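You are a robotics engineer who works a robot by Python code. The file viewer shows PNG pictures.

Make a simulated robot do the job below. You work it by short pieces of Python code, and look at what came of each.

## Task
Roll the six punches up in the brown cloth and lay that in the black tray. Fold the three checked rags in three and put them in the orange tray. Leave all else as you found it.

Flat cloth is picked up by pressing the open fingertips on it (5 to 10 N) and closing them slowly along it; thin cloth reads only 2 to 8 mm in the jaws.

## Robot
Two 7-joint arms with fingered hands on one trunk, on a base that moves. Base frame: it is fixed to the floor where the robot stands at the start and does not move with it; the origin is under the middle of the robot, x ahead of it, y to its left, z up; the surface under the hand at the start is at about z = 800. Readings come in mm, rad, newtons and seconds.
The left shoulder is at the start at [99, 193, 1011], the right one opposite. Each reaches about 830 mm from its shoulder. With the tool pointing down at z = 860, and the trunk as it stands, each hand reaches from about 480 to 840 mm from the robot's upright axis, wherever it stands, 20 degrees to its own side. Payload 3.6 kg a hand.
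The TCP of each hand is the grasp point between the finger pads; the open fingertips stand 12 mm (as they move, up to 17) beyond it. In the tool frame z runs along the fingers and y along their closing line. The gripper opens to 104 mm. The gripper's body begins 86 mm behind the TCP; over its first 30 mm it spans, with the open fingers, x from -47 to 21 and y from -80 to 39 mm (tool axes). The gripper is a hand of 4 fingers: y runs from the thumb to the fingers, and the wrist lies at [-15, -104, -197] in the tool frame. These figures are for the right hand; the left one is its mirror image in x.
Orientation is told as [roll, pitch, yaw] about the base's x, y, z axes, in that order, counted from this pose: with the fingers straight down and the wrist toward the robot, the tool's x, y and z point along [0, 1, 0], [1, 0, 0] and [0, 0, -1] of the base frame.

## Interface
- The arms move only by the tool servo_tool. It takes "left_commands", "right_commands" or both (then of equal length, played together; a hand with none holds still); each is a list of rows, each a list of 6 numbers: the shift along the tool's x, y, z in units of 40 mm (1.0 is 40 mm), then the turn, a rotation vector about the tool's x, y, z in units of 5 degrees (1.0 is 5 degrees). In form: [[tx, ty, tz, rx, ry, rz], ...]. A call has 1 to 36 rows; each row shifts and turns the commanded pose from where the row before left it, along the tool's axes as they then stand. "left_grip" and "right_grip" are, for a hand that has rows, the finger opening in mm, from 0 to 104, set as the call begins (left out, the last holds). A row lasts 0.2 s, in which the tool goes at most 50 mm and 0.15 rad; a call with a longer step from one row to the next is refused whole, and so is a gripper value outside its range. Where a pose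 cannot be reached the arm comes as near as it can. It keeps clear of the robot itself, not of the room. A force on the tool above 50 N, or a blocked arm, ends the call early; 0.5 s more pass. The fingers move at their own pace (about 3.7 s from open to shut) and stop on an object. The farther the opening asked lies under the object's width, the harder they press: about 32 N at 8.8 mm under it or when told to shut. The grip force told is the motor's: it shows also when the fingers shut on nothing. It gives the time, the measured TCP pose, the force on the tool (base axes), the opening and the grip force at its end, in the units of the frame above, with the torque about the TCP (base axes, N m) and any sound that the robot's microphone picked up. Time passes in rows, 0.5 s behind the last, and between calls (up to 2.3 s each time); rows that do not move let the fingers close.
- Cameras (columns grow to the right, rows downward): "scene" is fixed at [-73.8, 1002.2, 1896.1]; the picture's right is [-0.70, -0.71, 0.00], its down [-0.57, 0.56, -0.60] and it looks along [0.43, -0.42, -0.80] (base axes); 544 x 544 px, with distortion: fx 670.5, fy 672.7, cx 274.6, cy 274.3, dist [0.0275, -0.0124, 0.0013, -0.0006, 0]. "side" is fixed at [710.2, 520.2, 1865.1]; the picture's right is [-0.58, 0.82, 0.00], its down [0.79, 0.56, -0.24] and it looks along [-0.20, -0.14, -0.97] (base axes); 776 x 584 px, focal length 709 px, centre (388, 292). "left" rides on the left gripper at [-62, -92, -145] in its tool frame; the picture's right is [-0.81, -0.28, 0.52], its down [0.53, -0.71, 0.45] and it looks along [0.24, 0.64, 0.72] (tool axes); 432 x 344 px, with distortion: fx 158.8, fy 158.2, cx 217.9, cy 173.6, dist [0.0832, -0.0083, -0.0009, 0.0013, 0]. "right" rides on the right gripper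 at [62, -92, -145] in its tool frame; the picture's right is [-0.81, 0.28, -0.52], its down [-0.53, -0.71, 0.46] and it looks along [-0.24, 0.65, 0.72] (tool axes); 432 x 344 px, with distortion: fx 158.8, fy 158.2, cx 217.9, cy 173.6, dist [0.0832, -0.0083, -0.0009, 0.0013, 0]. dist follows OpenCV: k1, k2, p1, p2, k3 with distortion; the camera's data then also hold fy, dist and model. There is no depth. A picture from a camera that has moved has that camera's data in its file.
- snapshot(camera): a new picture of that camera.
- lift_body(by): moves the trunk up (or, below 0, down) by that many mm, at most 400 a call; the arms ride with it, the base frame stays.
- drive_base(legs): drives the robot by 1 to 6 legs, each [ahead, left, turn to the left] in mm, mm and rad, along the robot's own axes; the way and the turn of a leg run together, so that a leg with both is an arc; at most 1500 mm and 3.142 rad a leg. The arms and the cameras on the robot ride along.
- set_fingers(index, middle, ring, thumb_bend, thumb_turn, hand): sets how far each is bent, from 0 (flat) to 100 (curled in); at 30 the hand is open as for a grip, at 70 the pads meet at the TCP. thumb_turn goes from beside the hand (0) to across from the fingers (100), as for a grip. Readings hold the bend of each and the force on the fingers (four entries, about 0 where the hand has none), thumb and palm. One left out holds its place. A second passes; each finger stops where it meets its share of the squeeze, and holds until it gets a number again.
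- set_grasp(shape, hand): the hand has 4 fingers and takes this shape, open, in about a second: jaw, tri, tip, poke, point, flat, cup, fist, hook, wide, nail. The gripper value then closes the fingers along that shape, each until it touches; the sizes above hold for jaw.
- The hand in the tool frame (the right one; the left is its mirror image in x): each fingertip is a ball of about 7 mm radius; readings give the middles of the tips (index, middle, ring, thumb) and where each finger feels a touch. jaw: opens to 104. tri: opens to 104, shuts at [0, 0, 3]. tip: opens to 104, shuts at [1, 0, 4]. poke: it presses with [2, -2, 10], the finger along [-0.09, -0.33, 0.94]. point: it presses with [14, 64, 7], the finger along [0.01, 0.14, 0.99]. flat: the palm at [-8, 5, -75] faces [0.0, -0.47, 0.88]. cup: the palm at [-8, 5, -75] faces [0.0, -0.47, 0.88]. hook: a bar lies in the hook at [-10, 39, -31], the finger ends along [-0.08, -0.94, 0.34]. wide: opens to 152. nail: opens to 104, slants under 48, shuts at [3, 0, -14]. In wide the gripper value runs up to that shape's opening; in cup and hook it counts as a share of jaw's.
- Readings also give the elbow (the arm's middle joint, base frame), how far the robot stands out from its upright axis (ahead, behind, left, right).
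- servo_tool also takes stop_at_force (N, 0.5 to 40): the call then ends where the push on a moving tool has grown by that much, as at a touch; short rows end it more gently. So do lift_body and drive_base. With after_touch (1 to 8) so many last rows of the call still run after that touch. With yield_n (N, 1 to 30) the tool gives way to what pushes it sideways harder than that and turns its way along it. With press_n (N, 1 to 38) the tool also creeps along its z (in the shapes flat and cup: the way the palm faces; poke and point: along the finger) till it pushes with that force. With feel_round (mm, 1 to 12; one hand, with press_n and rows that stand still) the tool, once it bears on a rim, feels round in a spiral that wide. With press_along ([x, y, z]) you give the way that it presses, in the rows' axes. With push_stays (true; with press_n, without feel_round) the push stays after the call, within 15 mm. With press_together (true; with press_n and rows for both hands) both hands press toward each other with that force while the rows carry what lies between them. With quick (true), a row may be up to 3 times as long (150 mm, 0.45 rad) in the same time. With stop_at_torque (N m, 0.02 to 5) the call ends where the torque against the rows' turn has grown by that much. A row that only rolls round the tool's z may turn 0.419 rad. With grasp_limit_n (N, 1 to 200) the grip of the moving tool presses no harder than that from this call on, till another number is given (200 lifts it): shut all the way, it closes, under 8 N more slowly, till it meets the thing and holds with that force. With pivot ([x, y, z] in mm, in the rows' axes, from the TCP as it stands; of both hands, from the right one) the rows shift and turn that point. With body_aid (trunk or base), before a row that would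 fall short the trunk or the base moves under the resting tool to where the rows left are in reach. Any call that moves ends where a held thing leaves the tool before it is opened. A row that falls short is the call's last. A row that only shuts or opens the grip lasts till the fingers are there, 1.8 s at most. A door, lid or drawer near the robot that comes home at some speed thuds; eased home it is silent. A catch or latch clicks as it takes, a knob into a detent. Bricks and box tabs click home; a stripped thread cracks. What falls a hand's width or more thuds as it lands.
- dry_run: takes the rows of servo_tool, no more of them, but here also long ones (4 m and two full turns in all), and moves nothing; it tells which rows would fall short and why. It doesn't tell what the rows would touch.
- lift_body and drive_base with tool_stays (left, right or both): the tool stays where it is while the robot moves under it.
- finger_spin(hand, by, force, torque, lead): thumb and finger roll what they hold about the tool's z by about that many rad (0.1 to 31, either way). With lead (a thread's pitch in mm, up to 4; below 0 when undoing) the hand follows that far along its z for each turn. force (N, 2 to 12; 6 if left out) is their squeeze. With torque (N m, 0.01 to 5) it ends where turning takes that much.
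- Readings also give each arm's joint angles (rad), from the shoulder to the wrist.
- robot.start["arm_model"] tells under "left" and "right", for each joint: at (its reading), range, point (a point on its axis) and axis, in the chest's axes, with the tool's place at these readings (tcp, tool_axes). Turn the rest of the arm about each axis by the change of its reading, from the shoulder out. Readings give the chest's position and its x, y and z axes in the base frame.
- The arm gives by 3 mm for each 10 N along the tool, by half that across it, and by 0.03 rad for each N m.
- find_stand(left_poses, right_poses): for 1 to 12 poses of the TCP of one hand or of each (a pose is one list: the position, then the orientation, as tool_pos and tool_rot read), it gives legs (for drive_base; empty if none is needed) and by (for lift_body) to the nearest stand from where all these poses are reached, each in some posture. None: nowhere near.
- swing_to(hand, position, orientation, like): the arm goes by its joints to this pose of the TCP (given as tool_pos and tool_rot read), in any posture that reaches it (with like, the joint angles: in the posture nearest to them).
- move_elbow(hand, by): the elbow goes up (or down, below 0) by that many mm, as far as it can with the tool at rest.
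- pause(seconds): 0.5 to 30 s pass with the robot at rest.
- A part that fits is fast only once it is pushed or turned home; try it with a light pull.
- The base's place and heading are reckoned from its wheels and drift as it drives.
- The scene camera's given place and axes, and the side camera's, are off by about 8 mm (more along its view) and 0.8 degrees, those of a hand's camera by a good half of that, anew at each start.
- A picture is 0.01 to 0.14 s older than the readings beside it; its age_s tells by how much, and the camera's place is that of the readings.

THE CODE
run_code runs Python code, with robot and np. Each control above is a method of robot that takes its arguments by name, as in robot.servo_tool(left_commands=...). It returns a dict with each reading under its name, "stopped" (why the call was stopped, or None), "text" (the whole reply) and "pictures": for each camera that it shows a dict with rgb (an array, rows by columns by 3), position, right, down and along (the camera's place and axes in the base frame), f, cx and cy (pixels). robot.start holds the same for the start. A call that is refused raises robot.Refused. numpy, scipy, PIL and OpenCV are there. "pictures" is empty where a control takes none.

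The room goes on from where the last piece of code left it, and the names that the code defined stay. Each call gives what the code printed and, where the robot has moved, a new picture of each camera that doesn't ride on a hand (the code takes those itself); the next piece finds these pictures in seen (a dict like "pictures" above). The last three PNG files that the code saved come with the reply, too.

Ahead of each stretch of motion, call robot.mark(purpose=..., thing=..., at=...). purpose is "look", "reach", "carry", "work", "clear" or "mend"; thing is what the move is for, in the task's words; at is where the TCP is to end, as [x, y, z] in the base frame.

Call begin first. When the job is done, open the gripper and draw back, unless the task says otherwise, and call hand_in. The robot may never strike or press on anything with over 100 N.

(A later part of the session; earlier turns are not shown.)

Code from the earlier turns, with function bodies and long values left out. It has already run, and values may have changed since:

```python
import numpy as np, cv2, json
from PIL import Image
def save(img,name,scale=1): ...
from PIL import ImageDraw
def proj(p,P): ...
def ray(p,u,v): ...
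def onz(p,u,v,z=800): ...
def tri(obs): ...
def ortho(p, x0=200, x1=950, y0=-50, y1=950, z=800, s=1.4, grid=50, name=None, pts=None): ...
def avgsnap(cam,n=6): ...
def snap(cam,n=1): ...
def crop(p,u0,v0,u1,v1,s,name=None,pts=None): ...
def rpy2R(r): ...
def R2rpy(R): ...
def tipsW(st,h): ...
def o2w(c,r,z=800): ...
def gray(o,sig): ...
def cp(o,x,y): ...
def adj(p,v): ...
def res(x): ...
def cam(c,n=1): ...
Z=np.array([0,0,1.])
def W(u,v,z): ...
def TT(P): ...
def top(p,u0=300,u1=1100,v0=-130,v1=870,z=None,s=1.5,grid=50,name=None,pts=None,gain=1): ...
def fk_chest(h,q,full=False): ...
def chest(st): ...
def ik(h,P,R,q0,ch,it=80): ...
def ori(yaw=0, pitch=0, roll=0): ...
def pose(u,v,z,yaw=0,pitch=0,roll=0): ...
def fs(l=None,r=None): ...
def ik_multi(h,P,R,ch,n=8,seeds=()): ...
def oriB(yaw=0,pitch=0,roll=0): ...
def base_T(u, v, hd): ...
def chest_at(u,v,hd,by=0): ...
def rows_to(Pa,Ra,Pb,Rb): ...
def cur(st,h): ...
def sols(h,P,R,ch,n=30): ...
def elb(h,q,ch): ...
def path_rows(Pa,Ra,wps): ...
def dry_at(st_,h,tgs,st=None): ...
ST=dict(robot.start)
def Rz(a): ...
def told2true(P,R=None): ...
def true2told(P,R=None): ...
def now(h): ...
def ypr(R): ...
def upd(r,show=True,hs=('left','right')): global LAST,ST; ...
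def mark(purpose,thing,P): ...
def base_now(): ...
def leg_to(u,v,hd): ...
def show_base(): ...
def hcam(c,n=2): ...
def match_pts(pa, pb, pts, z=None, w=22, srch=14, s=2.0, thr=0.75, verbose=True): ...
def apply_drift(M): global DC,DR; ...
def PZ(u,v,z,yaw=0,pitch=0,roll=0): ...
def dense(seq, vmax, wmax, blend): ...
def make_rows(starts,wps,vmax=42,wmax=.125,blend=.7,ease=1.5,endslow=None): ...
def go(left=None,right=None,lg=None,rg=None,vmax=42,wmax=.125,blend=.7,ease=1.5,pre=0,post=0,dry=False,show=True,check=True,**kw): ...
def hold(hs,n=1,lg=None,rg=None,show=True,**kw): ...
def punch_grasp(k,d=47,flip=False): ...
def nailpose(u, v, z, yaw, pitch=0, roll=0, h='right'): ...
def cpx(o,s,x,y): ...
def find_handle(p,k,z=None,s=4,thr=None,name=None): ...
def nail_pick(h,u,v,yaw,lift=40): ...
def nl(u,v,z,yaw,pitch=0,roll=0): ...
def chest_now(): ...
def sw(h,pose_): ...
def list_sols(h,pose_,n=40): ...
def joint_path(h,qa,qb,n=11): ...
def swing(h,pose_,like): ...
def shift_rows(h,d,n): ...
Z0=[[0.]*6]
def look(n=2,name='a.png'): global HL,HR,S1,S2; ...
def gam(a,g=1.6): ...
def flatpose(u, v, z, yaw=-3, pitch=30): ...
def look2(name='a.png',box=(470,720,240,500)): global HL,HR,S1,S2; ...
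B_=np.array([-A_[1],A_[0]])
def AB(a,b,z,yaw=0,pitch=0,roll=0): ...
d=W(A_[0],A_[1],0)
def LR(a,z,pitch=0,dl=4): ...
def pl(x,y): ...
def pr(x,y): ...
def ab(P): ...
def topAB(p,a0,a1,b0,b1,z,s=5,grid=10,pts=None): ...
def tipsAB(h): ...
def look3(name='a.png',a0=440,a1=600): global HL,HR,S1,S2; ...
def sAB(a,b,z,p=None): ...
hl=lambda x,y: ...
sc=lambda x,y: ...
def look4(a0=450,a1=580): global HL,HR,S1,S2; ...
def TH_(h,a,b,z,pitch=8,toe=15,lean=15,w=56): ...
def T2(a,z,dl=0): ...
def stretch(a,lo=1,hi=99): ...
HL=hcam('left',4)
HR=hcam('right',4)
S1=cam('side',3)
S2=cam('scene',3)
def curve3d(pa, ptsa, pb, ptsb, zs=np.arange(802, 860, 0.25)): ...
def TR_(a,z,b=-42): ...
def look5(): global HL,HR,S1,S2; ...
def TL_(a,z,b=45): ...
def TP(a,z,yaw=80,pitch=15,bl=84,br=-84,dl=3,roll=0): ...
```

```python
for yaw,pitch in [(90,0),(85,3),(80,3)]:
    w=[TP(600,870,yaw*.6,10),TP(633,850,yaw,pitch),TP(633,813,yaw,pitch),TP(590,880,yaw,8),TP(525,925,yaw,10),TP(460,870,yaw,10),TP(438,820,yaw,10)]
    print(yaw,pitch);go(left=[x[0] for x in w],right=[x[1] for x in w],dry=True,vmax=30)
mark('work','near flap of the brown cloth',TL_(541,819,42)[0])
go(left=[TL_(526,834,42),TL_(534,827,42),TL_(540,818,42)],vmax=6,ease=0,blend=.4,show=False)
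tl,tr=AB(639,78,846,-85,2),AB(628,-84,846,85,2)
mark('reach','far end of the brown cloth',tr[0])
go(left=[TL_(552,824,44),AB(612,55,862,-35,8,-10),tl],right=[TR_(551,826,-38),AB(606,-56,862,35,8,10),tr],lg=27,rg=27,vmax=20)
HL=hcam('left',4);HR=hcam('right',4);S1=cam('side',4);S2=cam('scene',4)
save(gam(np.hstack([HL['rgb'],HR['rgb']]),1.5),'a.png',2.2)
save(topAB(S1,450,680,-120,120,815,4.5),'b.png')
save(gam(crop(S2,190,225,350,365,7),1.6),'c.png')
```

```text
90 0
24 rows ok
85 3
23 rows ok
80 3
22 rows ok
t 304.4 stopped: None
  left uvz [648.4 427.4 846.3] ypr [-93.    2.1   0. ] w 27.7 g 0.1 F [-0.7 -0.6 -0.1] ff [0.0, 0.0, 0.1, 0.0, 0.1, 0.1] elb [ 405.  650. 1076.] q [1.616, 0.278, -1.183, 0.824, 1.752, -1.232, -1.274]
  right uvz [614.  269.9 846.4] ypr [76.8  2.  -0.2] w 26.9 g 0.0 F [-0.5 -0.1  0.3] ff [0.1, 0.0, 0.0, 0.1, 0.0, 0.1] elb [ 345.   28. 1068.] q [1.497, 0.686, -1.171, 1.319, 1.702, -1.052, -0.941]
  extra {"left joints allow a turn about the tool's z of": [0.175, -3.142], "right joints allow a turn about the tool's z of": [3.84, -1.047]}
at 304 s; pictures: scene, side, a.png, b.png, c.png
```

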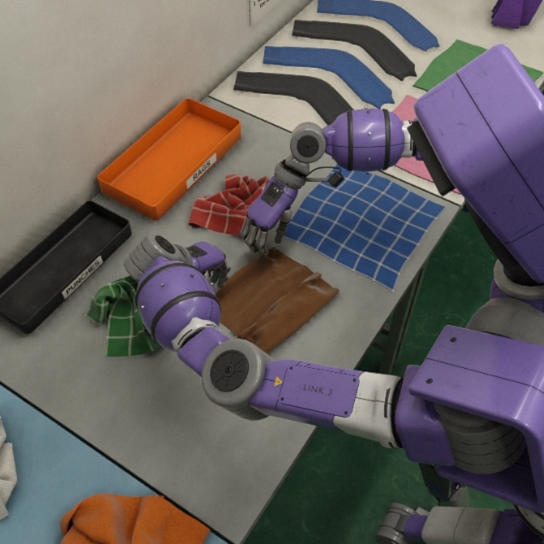

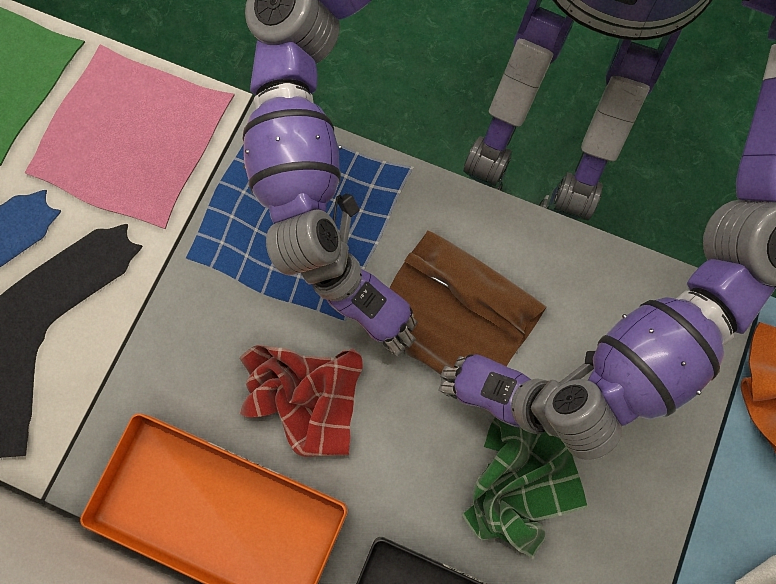

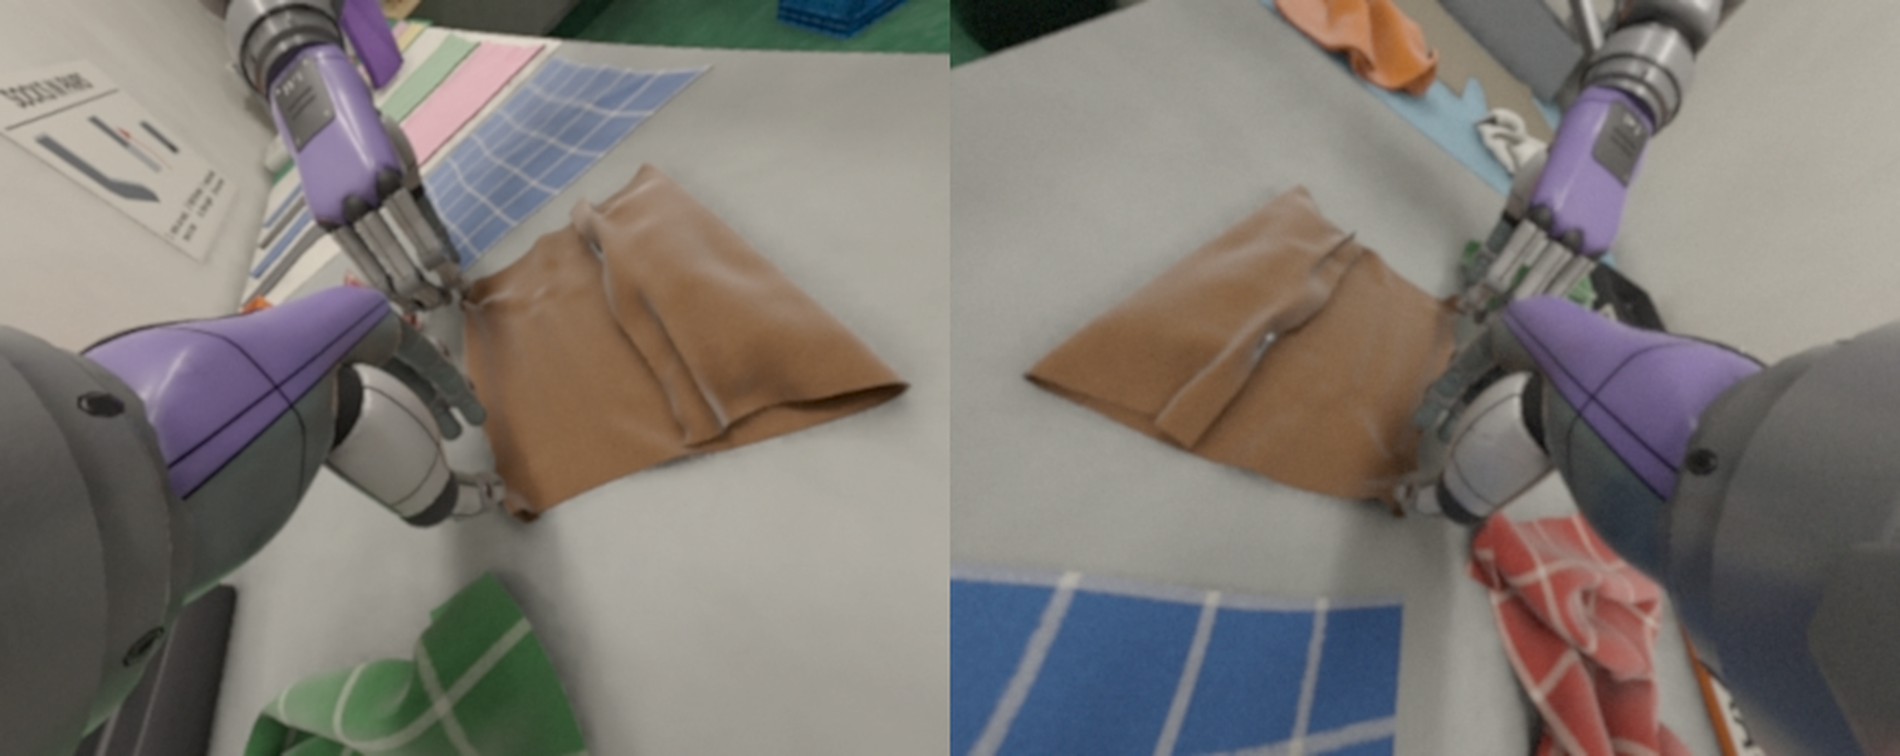

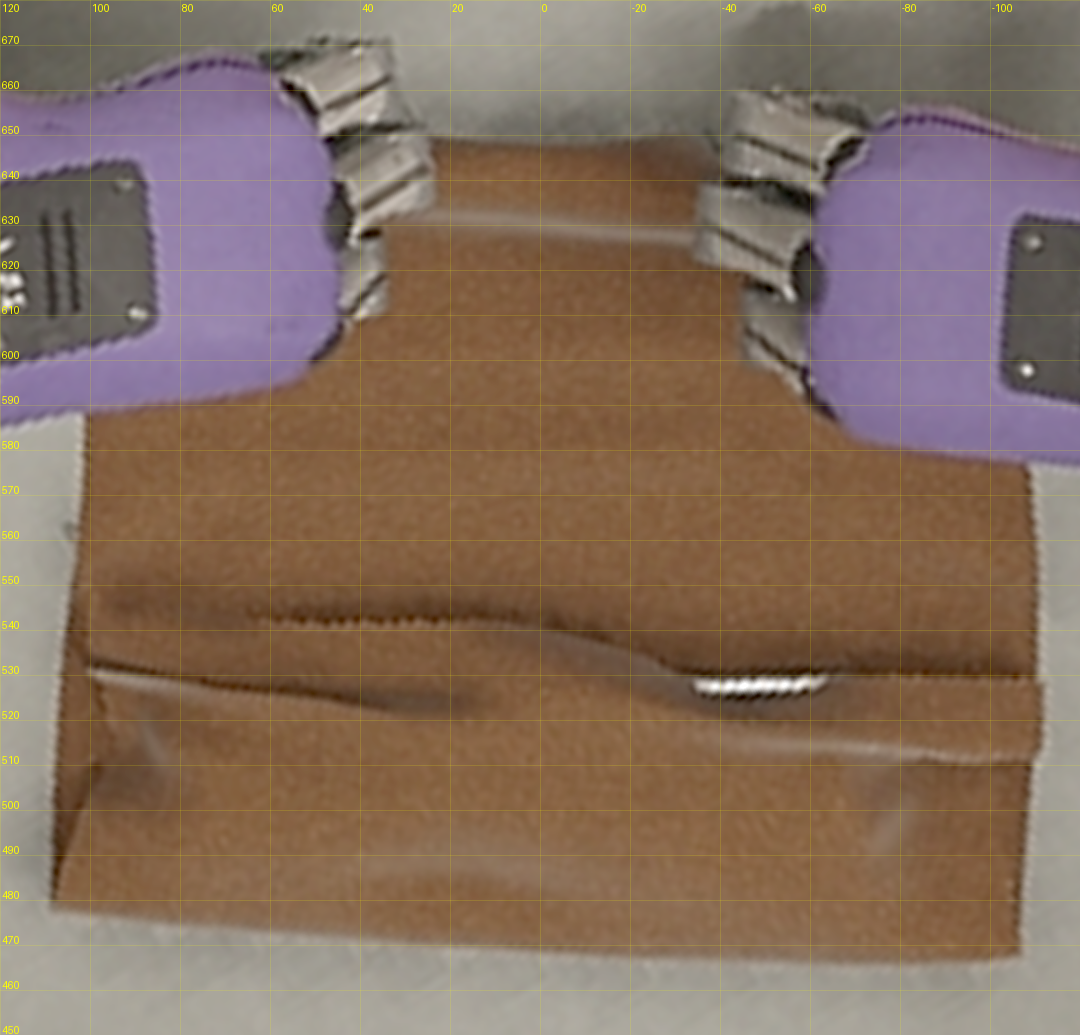

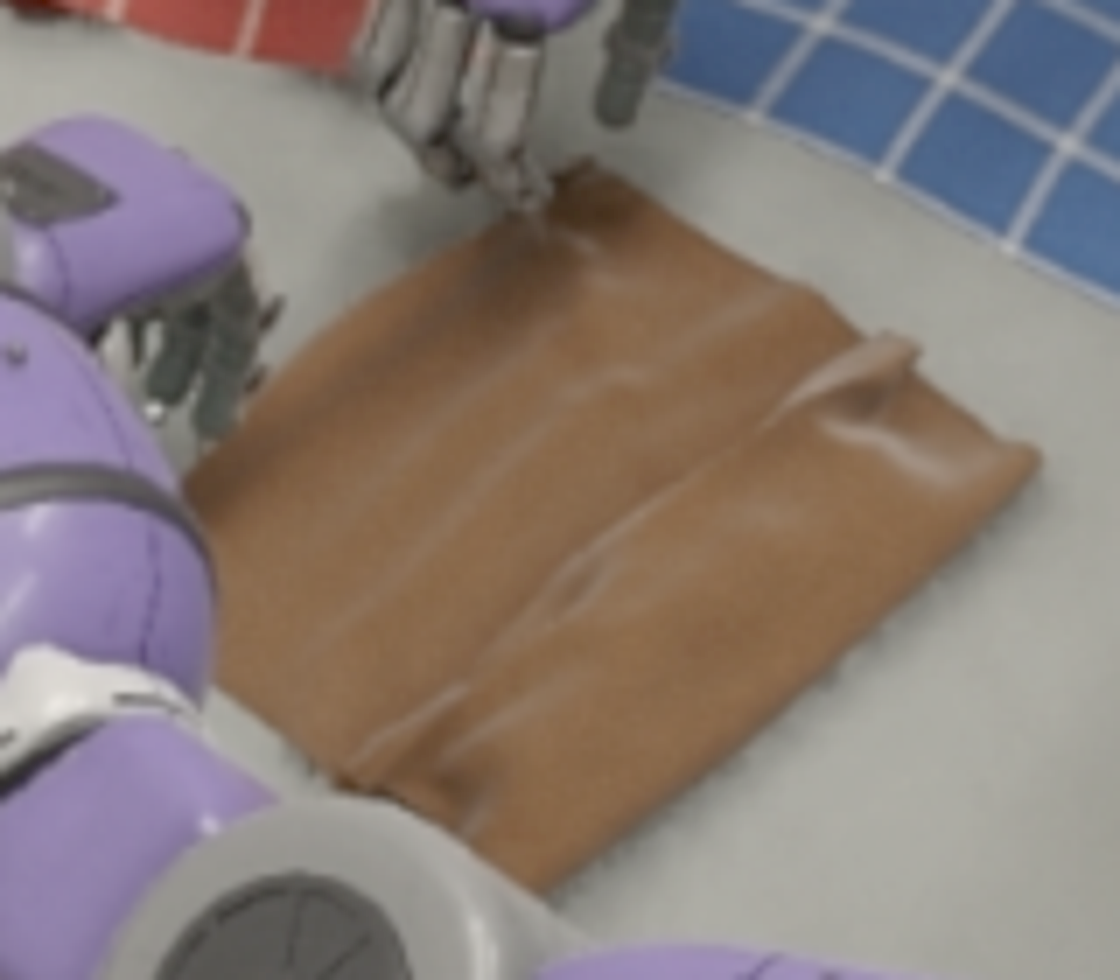

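```python
HL=hcam('left',8);HR=hcam('right',8)
def marks(p,box,s,pts):
    im=Image.fromarray(gam(crop(p,*box,s),1.6));dd=ImageDraw.Draw(im)
    for a,b,z in pts:
        uv=proj(p,AB(a,b,z)[0]);px=(uv[0]+.5-box[0])*s;py=(uv[1]+.5-box[1])*s
        dd.ellipse([px-3,py-3,px+3,py+3],fill=(0,255,255));dd.text((px+5,py-5),f'{a},{b}',fill=(255,255,0))
    return np.array(im)
save(np.hstack([marks(HL,(190,160,280,260),10,[(a,b,803) for a in(620,640,660) for b in (60,80,100)]),marks(HR,(160,160,250,260),10,[(a,b,803) for a in(610,630,650) for b in (-65,-85,-105)])]),'a.png')
print(tipsAB('left'),tipsAB('right'))
```

```text
[[634.2, 55.8, 843.1], [651.1, 57.0, 842.9], [668.0, 58.4, 846.7], [637.0, 99.1, 842.5]] [[623.7, -63.2, 842.7], [639.9, -64.7, 843.4], [656.7, -65.4, 846.9], [626.5, -104.5, 842.9]]
at 304 s; pictures: a.png
```

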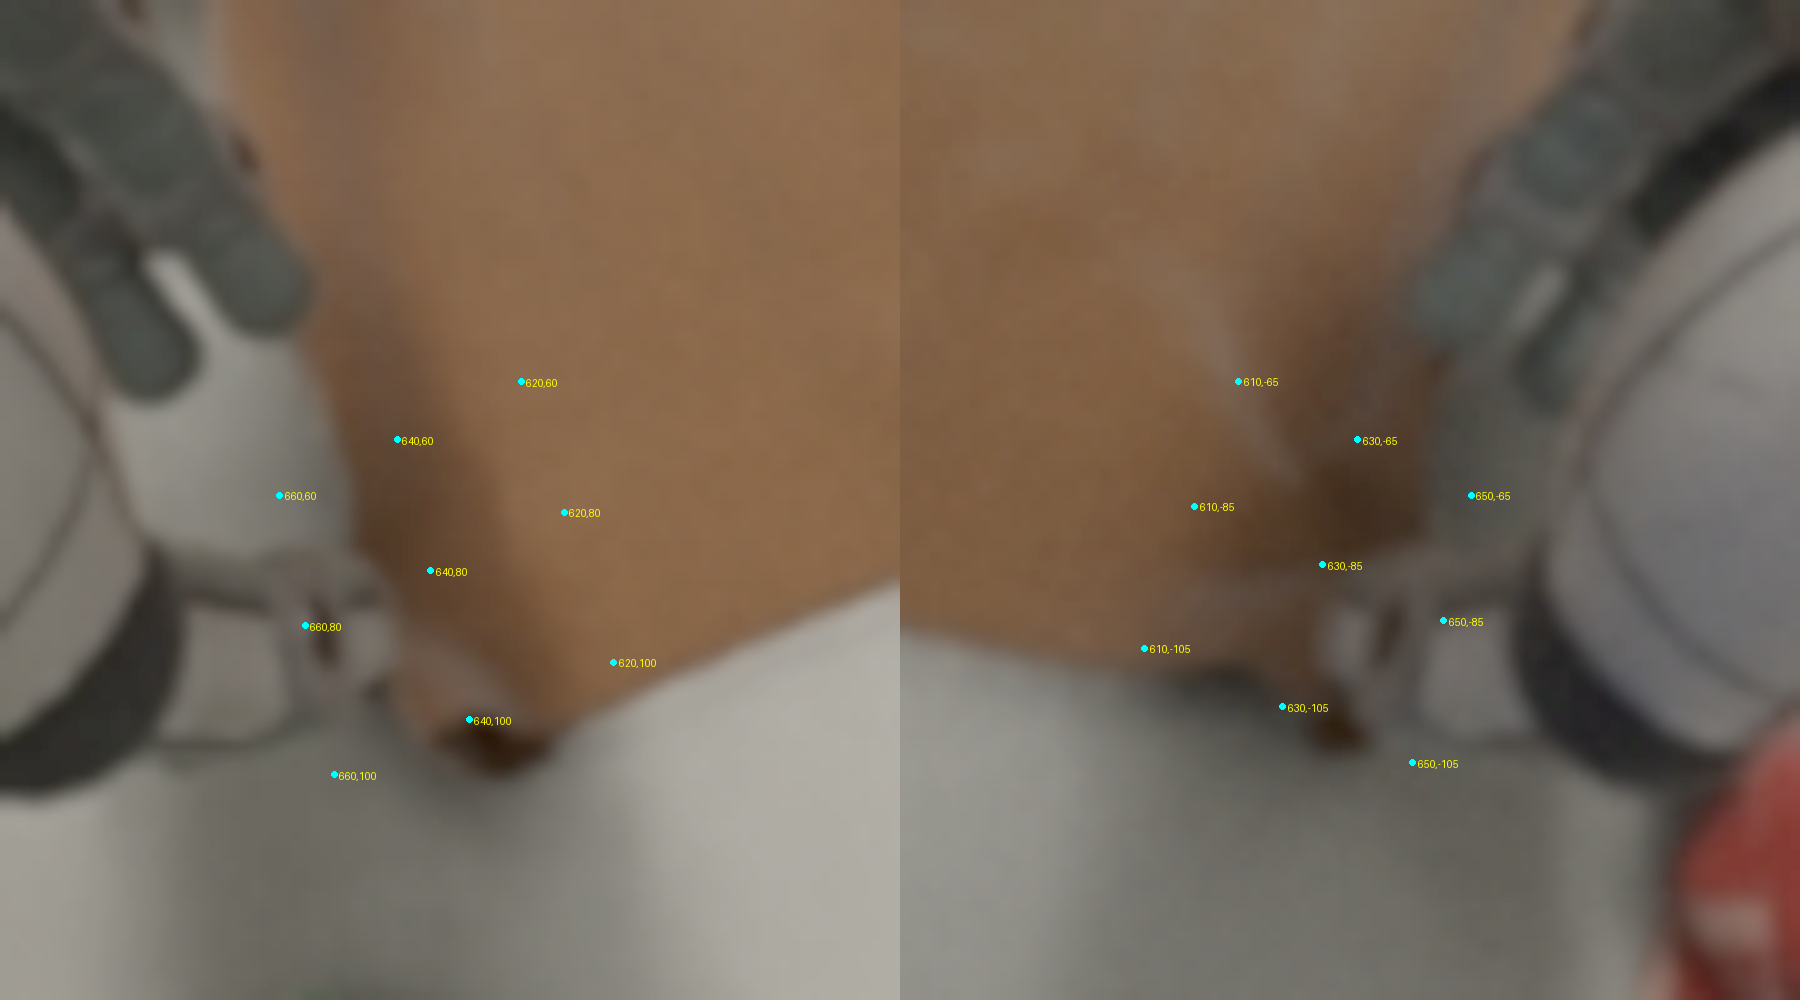

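```python
tl,tr=AB(639,76,817,-85,1),AB(631,-83,817,85,1)
mark('reach','far end of the brown cloth',tr[0])
go(left=[AB(639,76,836,-85,1),tl],right=[AB(631,-83,836,85,1),tr],vmax=9,ease=1,show=False)
hold(['left','right'],5,press_n=6)
bL=W(B_[0],B_[1],0)
mark('work','far end of the brown cloth',tr[0]+bL*12-Z*4)
upd(robot.servo_tool(left_commands=shift_rows('left',-bL*12,5)+Z0*3,right_commands=shift_rows('right',bL*12,5)+Z0*3,left_grip=0,right_grip=0,press_n=6,grasp_limit_n=14))
print(ST['left_fingertips'],ST['right_fingertips'])
(PL,RL),(PR,RR)=now('left'),now('right')
go(left=[(PL+Z*10-d*1,RL),(PL+Z*32-d*10+bL*3,RL)],right=[(PR+Z*10-d*1,RR),(PR+Z*32-d*10-bL*3,RR)],vmax=8,ease=0)
print(ST['left_fingertips'],ST['right_fingertips'])
def look6(a0=430,a1=680):
    global HL,HR,S1,S2
    HL=hcam('left',2);HR=hcam('right',2);S1=cam('side',2);S2=cam('scene',2)
    save(np.hstack([gam(crop(HL,170,50,432,320,3.6),1.5),gam(crop(HR,0,50,262,320,3.6),1.5)]),'a.png')
    save(np.hstack([cv2.resize(topAB(S1,a0,a1,-120,120,818,3.5),(840,875)),cv2.resize(gam(crop(S2,190,215,350,375,6),1.6),(875,875))]),'b.png')
look6()
```

```text
t 307.6 stopped: None
  left uvz [648.9 426.9 813.2] ypr [-93.6   0.7   0.3] w 28.1 g 0.1 F [-1.3  0.5  5.7] ff [0.1, 0.0, 0.1, 0.1, 0.0, 0.1] elb [ 404.  630. 1067.] q [1.588, 0.211, -1.182, 0.695, 1.728, -1.215, -1.367]
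  right uvz [618.2 270.5 812.8] ypr [76.2  1.   0.1] w 26.0 g 0.0 F [-1.1 -0.8  7.5] ff [0.0, 0.0, 0.0, 0.0, 4.4, 0.0] elb [ 348.   43. 1055.] q [1.459, 0.63, -1.175, 1.22, 1.681, -1.028, -0.995]
  extra {'left_mean force': [-0.7, 0.02, 3.67], 'right_mean force': [-0.59, -0.51, 4.22], 'right_touch': [None, None, None, [3.0, -24.8, 12.3]], "left joints allow a turn about the tool's z of": [0.175, -3.142], "right joints allow a turn about the tool's z of": [3.491, -0.873]}
t 309.6 stopped: None
  left uvz [647.2 415.4 814. ] ypr [-93.6   0.8   0.3] w 0.0 g 13.8 F [-1.2  0.7  6. ] ff [0.1, 0.1, 0.0, 0.1, 0.0, 0.0] elb [ 405.  624. 1066.] q [1.587, 0.195, -1.183, 0.702, 1.719, -1.206, -1.344]
  right uvz [619.2 281.5 813.2] ypr [76.3  0.8  0.1] w 0.0 g 13.8 F [-1.4 -1.3  5.3] ff [0.0, 0.0, 0.1, 0.0, 1.2, 0.1] elb [ 352.   49. 1054.] q [1.464, 0.609, -1.18, 1.22, 1.663, -1.025, -0.969]
  extra {'left_mean force': [-1.4, 0.46, 5.81], 'right_mean force': [-1.14, -1.64, 6.31], 'right_touch': [None, None, None, [1.4, -12.6, 13.1]], "left joints allow a turn about the tool's z of": [0.175, -2.967], "right joints allow a turn about the tool's z of": [3.491, -0.873]}
[[-3.1, 3.8, 4.0], [10.3, 3.3, 4.7], [27.9, -0.2, 0.4], [2.3, -8.4, 4.0]] [[5.7, 0.6, 4.4], [-11.3, 2.2, 3.8], [-27.9, -1.0, -0.2], [-1.0, -9.1, 3.5]]
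t 311.7 stopped: None
  left uvz [638.1 420.1 842.5] ypr [-93.6   0.8   0.2] w 0.0 g 13.8 F [-1.2 -1.1 -0.2] ff [0.1, 0.0, 0.1, 0.1, 0.0, 0.1] elb [ 401.  654. 1070.] q [1.593, 0.29, -1.178, 0.906, 1.698, -1.223, -1.215]
  right uvz [609.5 280.3 842.9] ypr [76.3  0.9  0.1] w 0.0 g 13.8 F [-0.3 -0.   0.2] ff [0.1, 0.0, 0.0, 0.1, 0.1, 0.1] elb [ 346.   33. 1065.] q [1.487, 0.67, -1.168, 1.346, 1.649, -1.054, -0.878]
  extra {"left joints allow a turn about the tool's z of": [0.349, -3.142], "right joints allow a turn about the tool's z of": [3.84, -1.047]}
[[-3.1, 3.8, 4.0], [10.3, 3.3, 4.7], [27.9, -0.2, 0.4], [1.7, -7.6, 3.6]] [[5.4, -0.8, 3.6], [-11.5, 3.3, 3.4], [-27.9, -1.0, -0.2], [-1.2, -7.0, 3.0]]
at 314 s; pictures: scene, side, a.png, b.png
```

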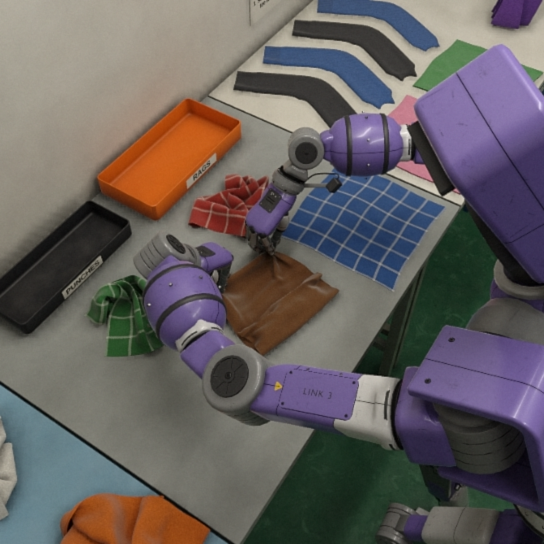

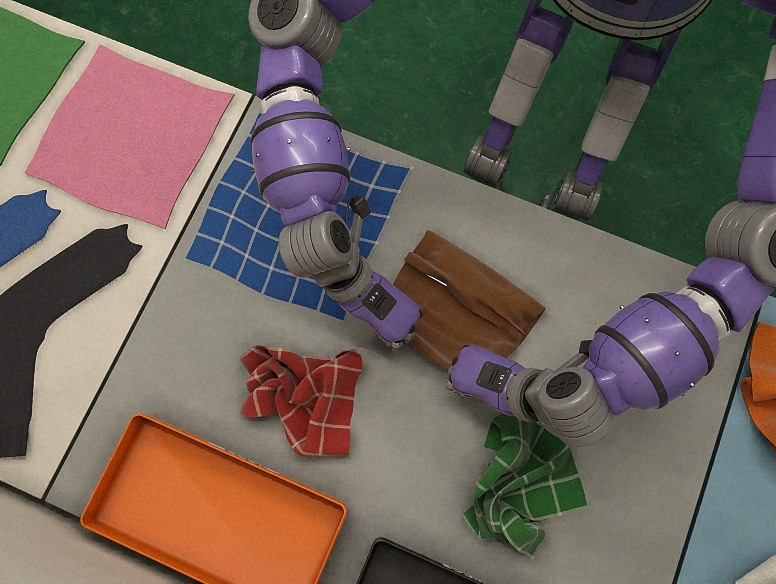

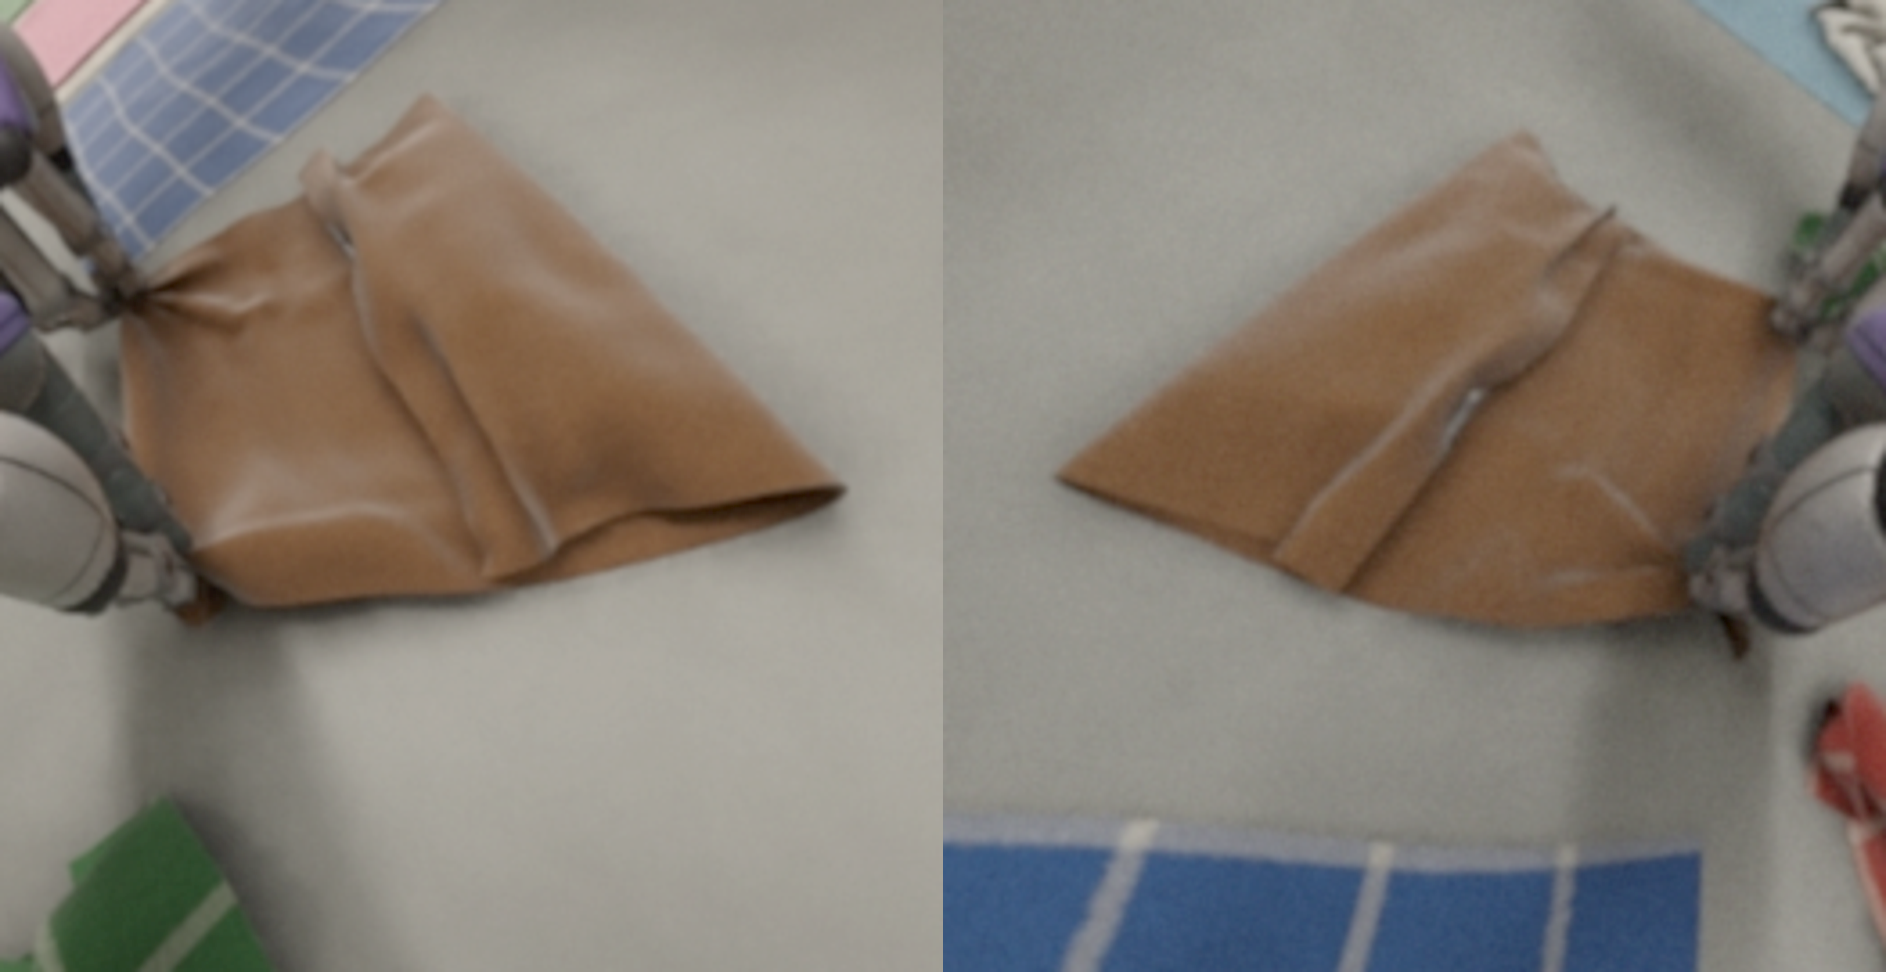

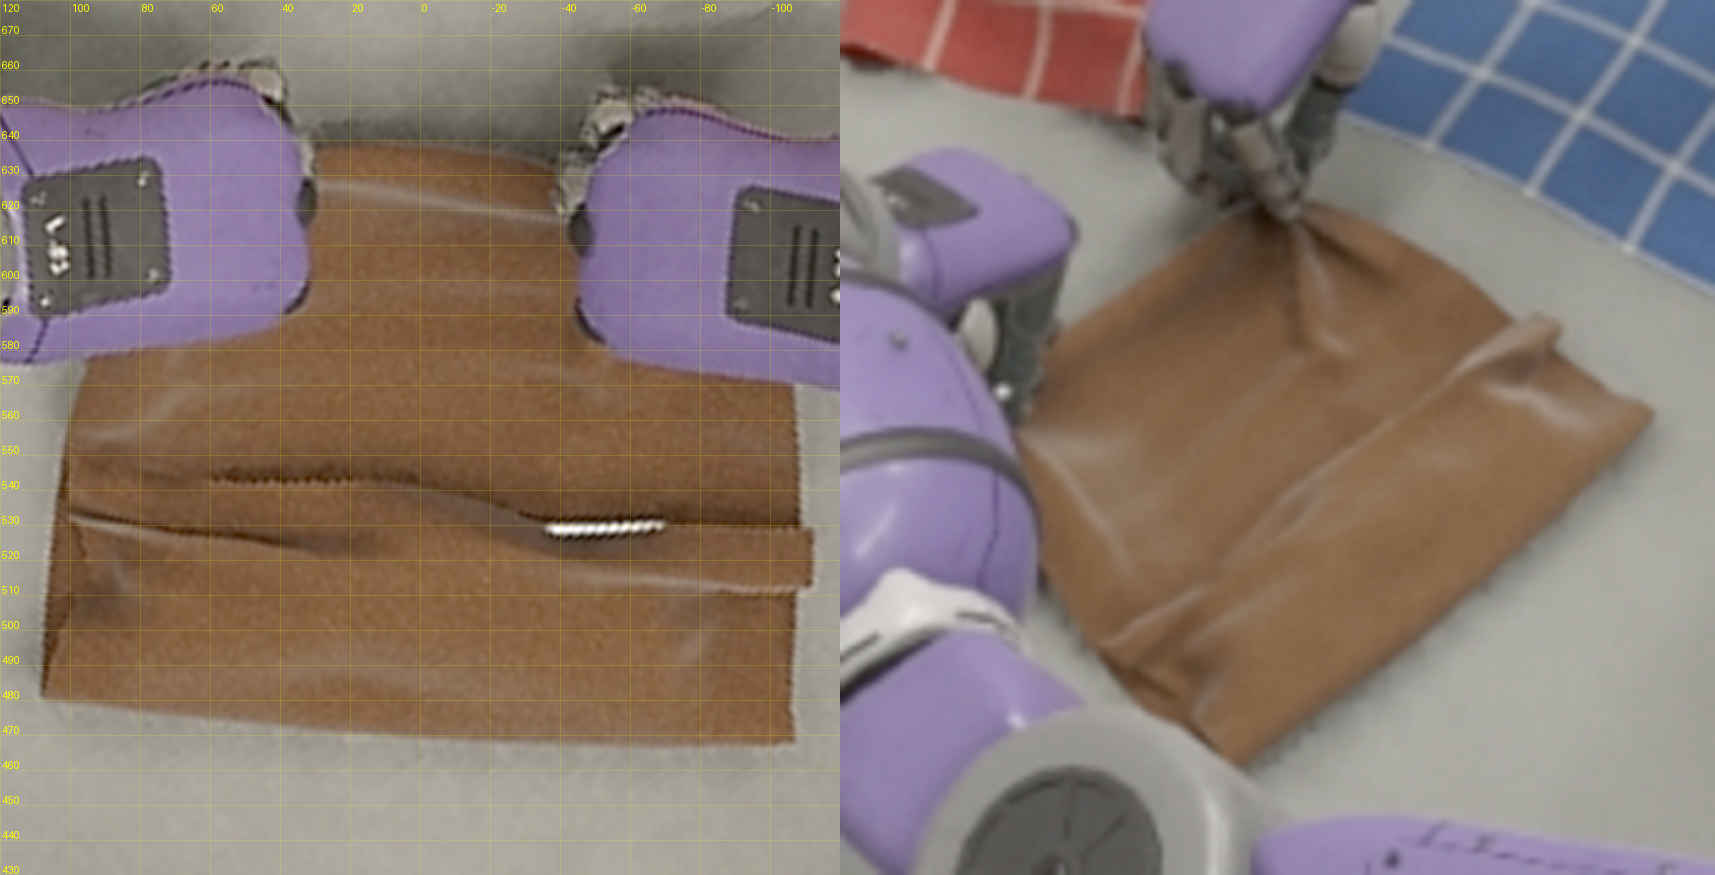

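```python
print(ab(now('left')[0]),ab(now('right')[0]))
def TQ(a,z,roll=0,pitch=4,sp=0): return AB(a+3.5,69+sp,z,-85,pitch,-roll),AB(a-3.5,-75-sp,z,85,pitch,roll)
w=[TQ(603,877,-2,2),TQ(567,900,-5,3),TQ(533,907,-8),TQ(515,905,-10)]
mark('work','brown cloth',w[-1][1][0])
go(left=[x[0] for x in w],right=[x[1] for x in w],vmax=12,ease=1,blend=.5)
look6()
```

```text
[629.4  68.2 842.5] [621.7 -74.3 842.9]
t 318.0 stopped: None
  left uvz [528.5 436.3 905.8] ypr [-93.7   4.    9.7] w 0.0 g 14.1 F [-3.5 -1.7  0.2] ff [0.0, 0.1, 0.0, 0.0, 0.1, 0.1] elb [ 338.  781. 1072.] q [1.487, 0.74, -1.164, 1.833, 1.536, -1.031, -0.771]
  right uvz [499.5 295.6 904.1] ypr [ 76.8   4.  -10. ] w 0.0 g 14.2 F [-0.7 -0.4  0. ] ff [0.1, 0.0, 0.0, 0.1, 0.0, 0.0] elb [ 277.  -45. 1090.] q [1.41, 1.009, -1.162, 2.096, 1.337, -0.888, -0.417]
  extra {"left joints allow a turn about the tool's z of": [2.793, -2.094], "right joints allow a turn about the tool's z of": [1.745, -3.316]}
at 321 s; pictures: scene, side, a.png, b.png
```

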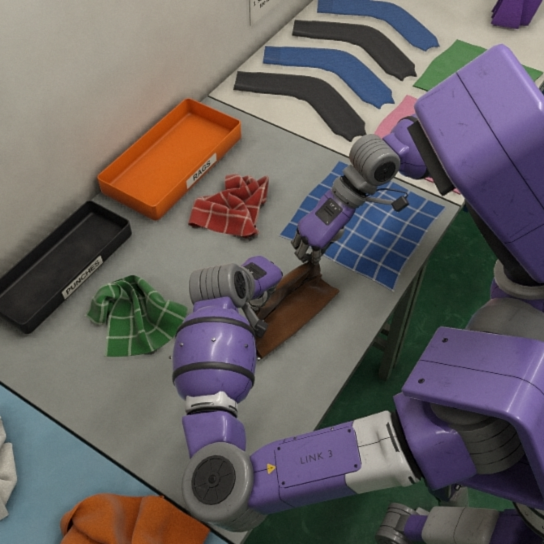

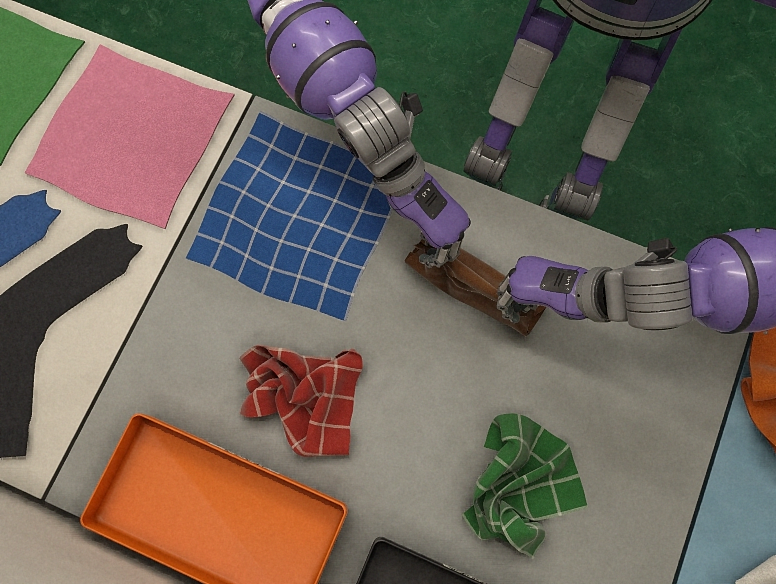

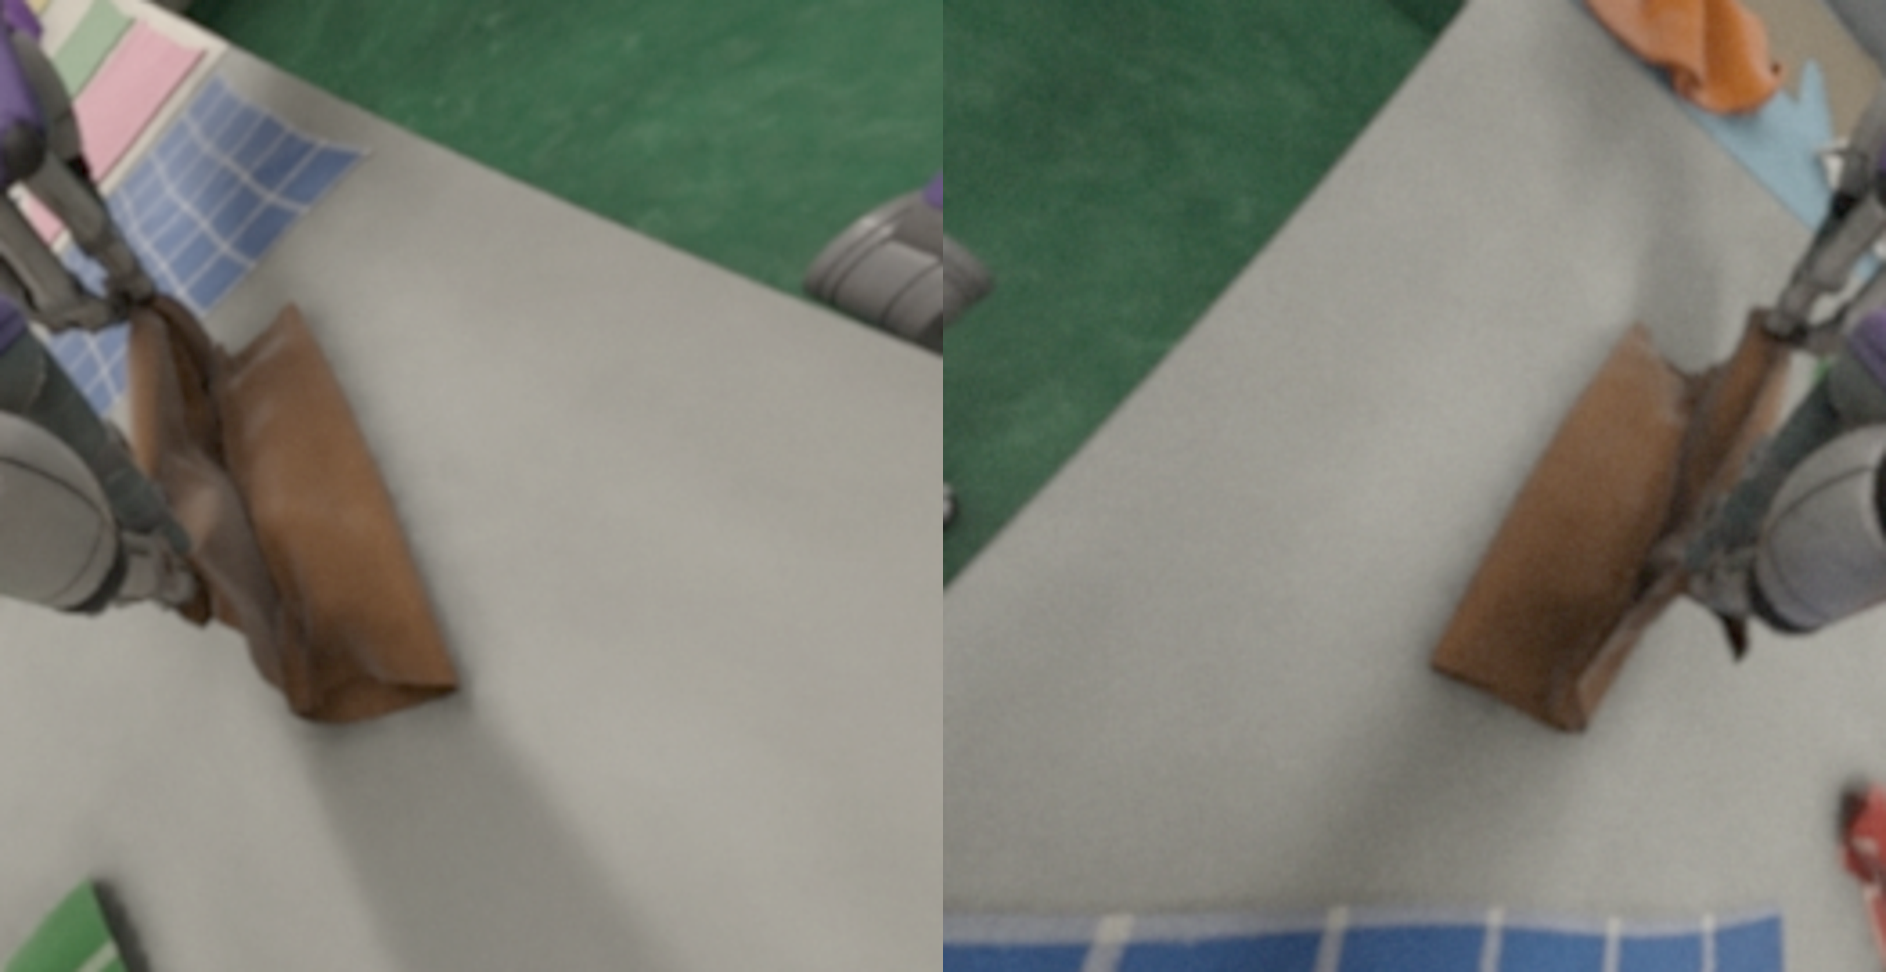

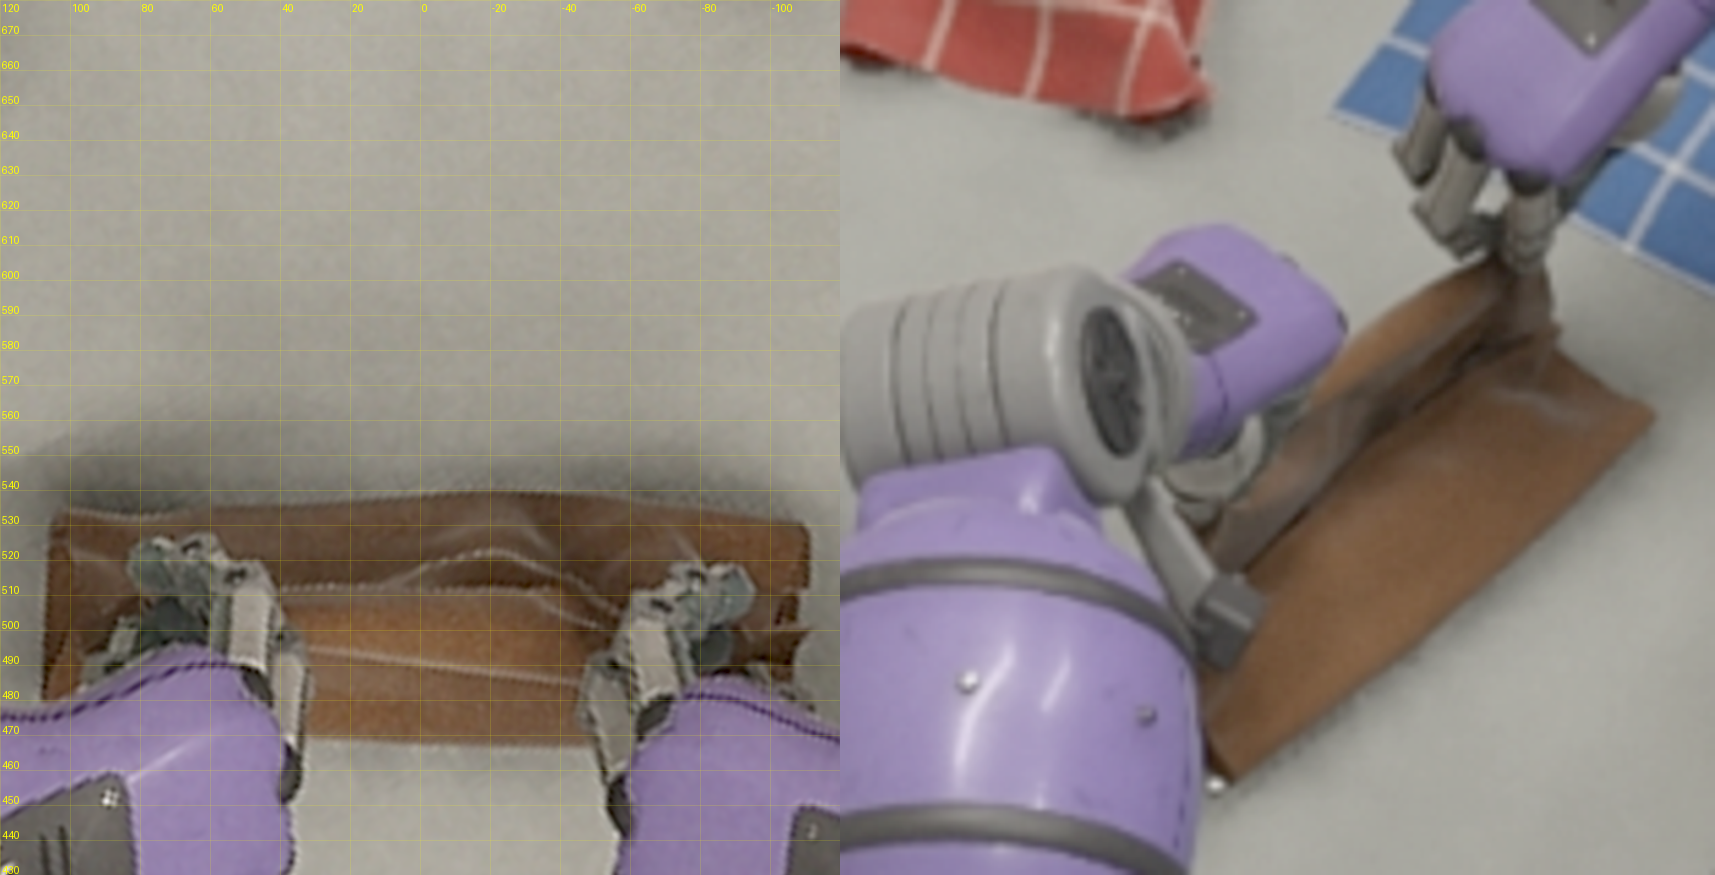

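```python
HL=hcam('left',8);HR=hcam('right',8);S2=cam('scene',6)
save(gam(crop(HL,195,120,310,260,10),1.8),'a.png')
save(gam(crop(HR,125,120,240,260,10),1.8),'b.png')
save(gam(crop(S2,240,245,350,365,10),1.7),'c.png')
```

```text
at 323 s; pictures: a.png, b.png, c.png
```

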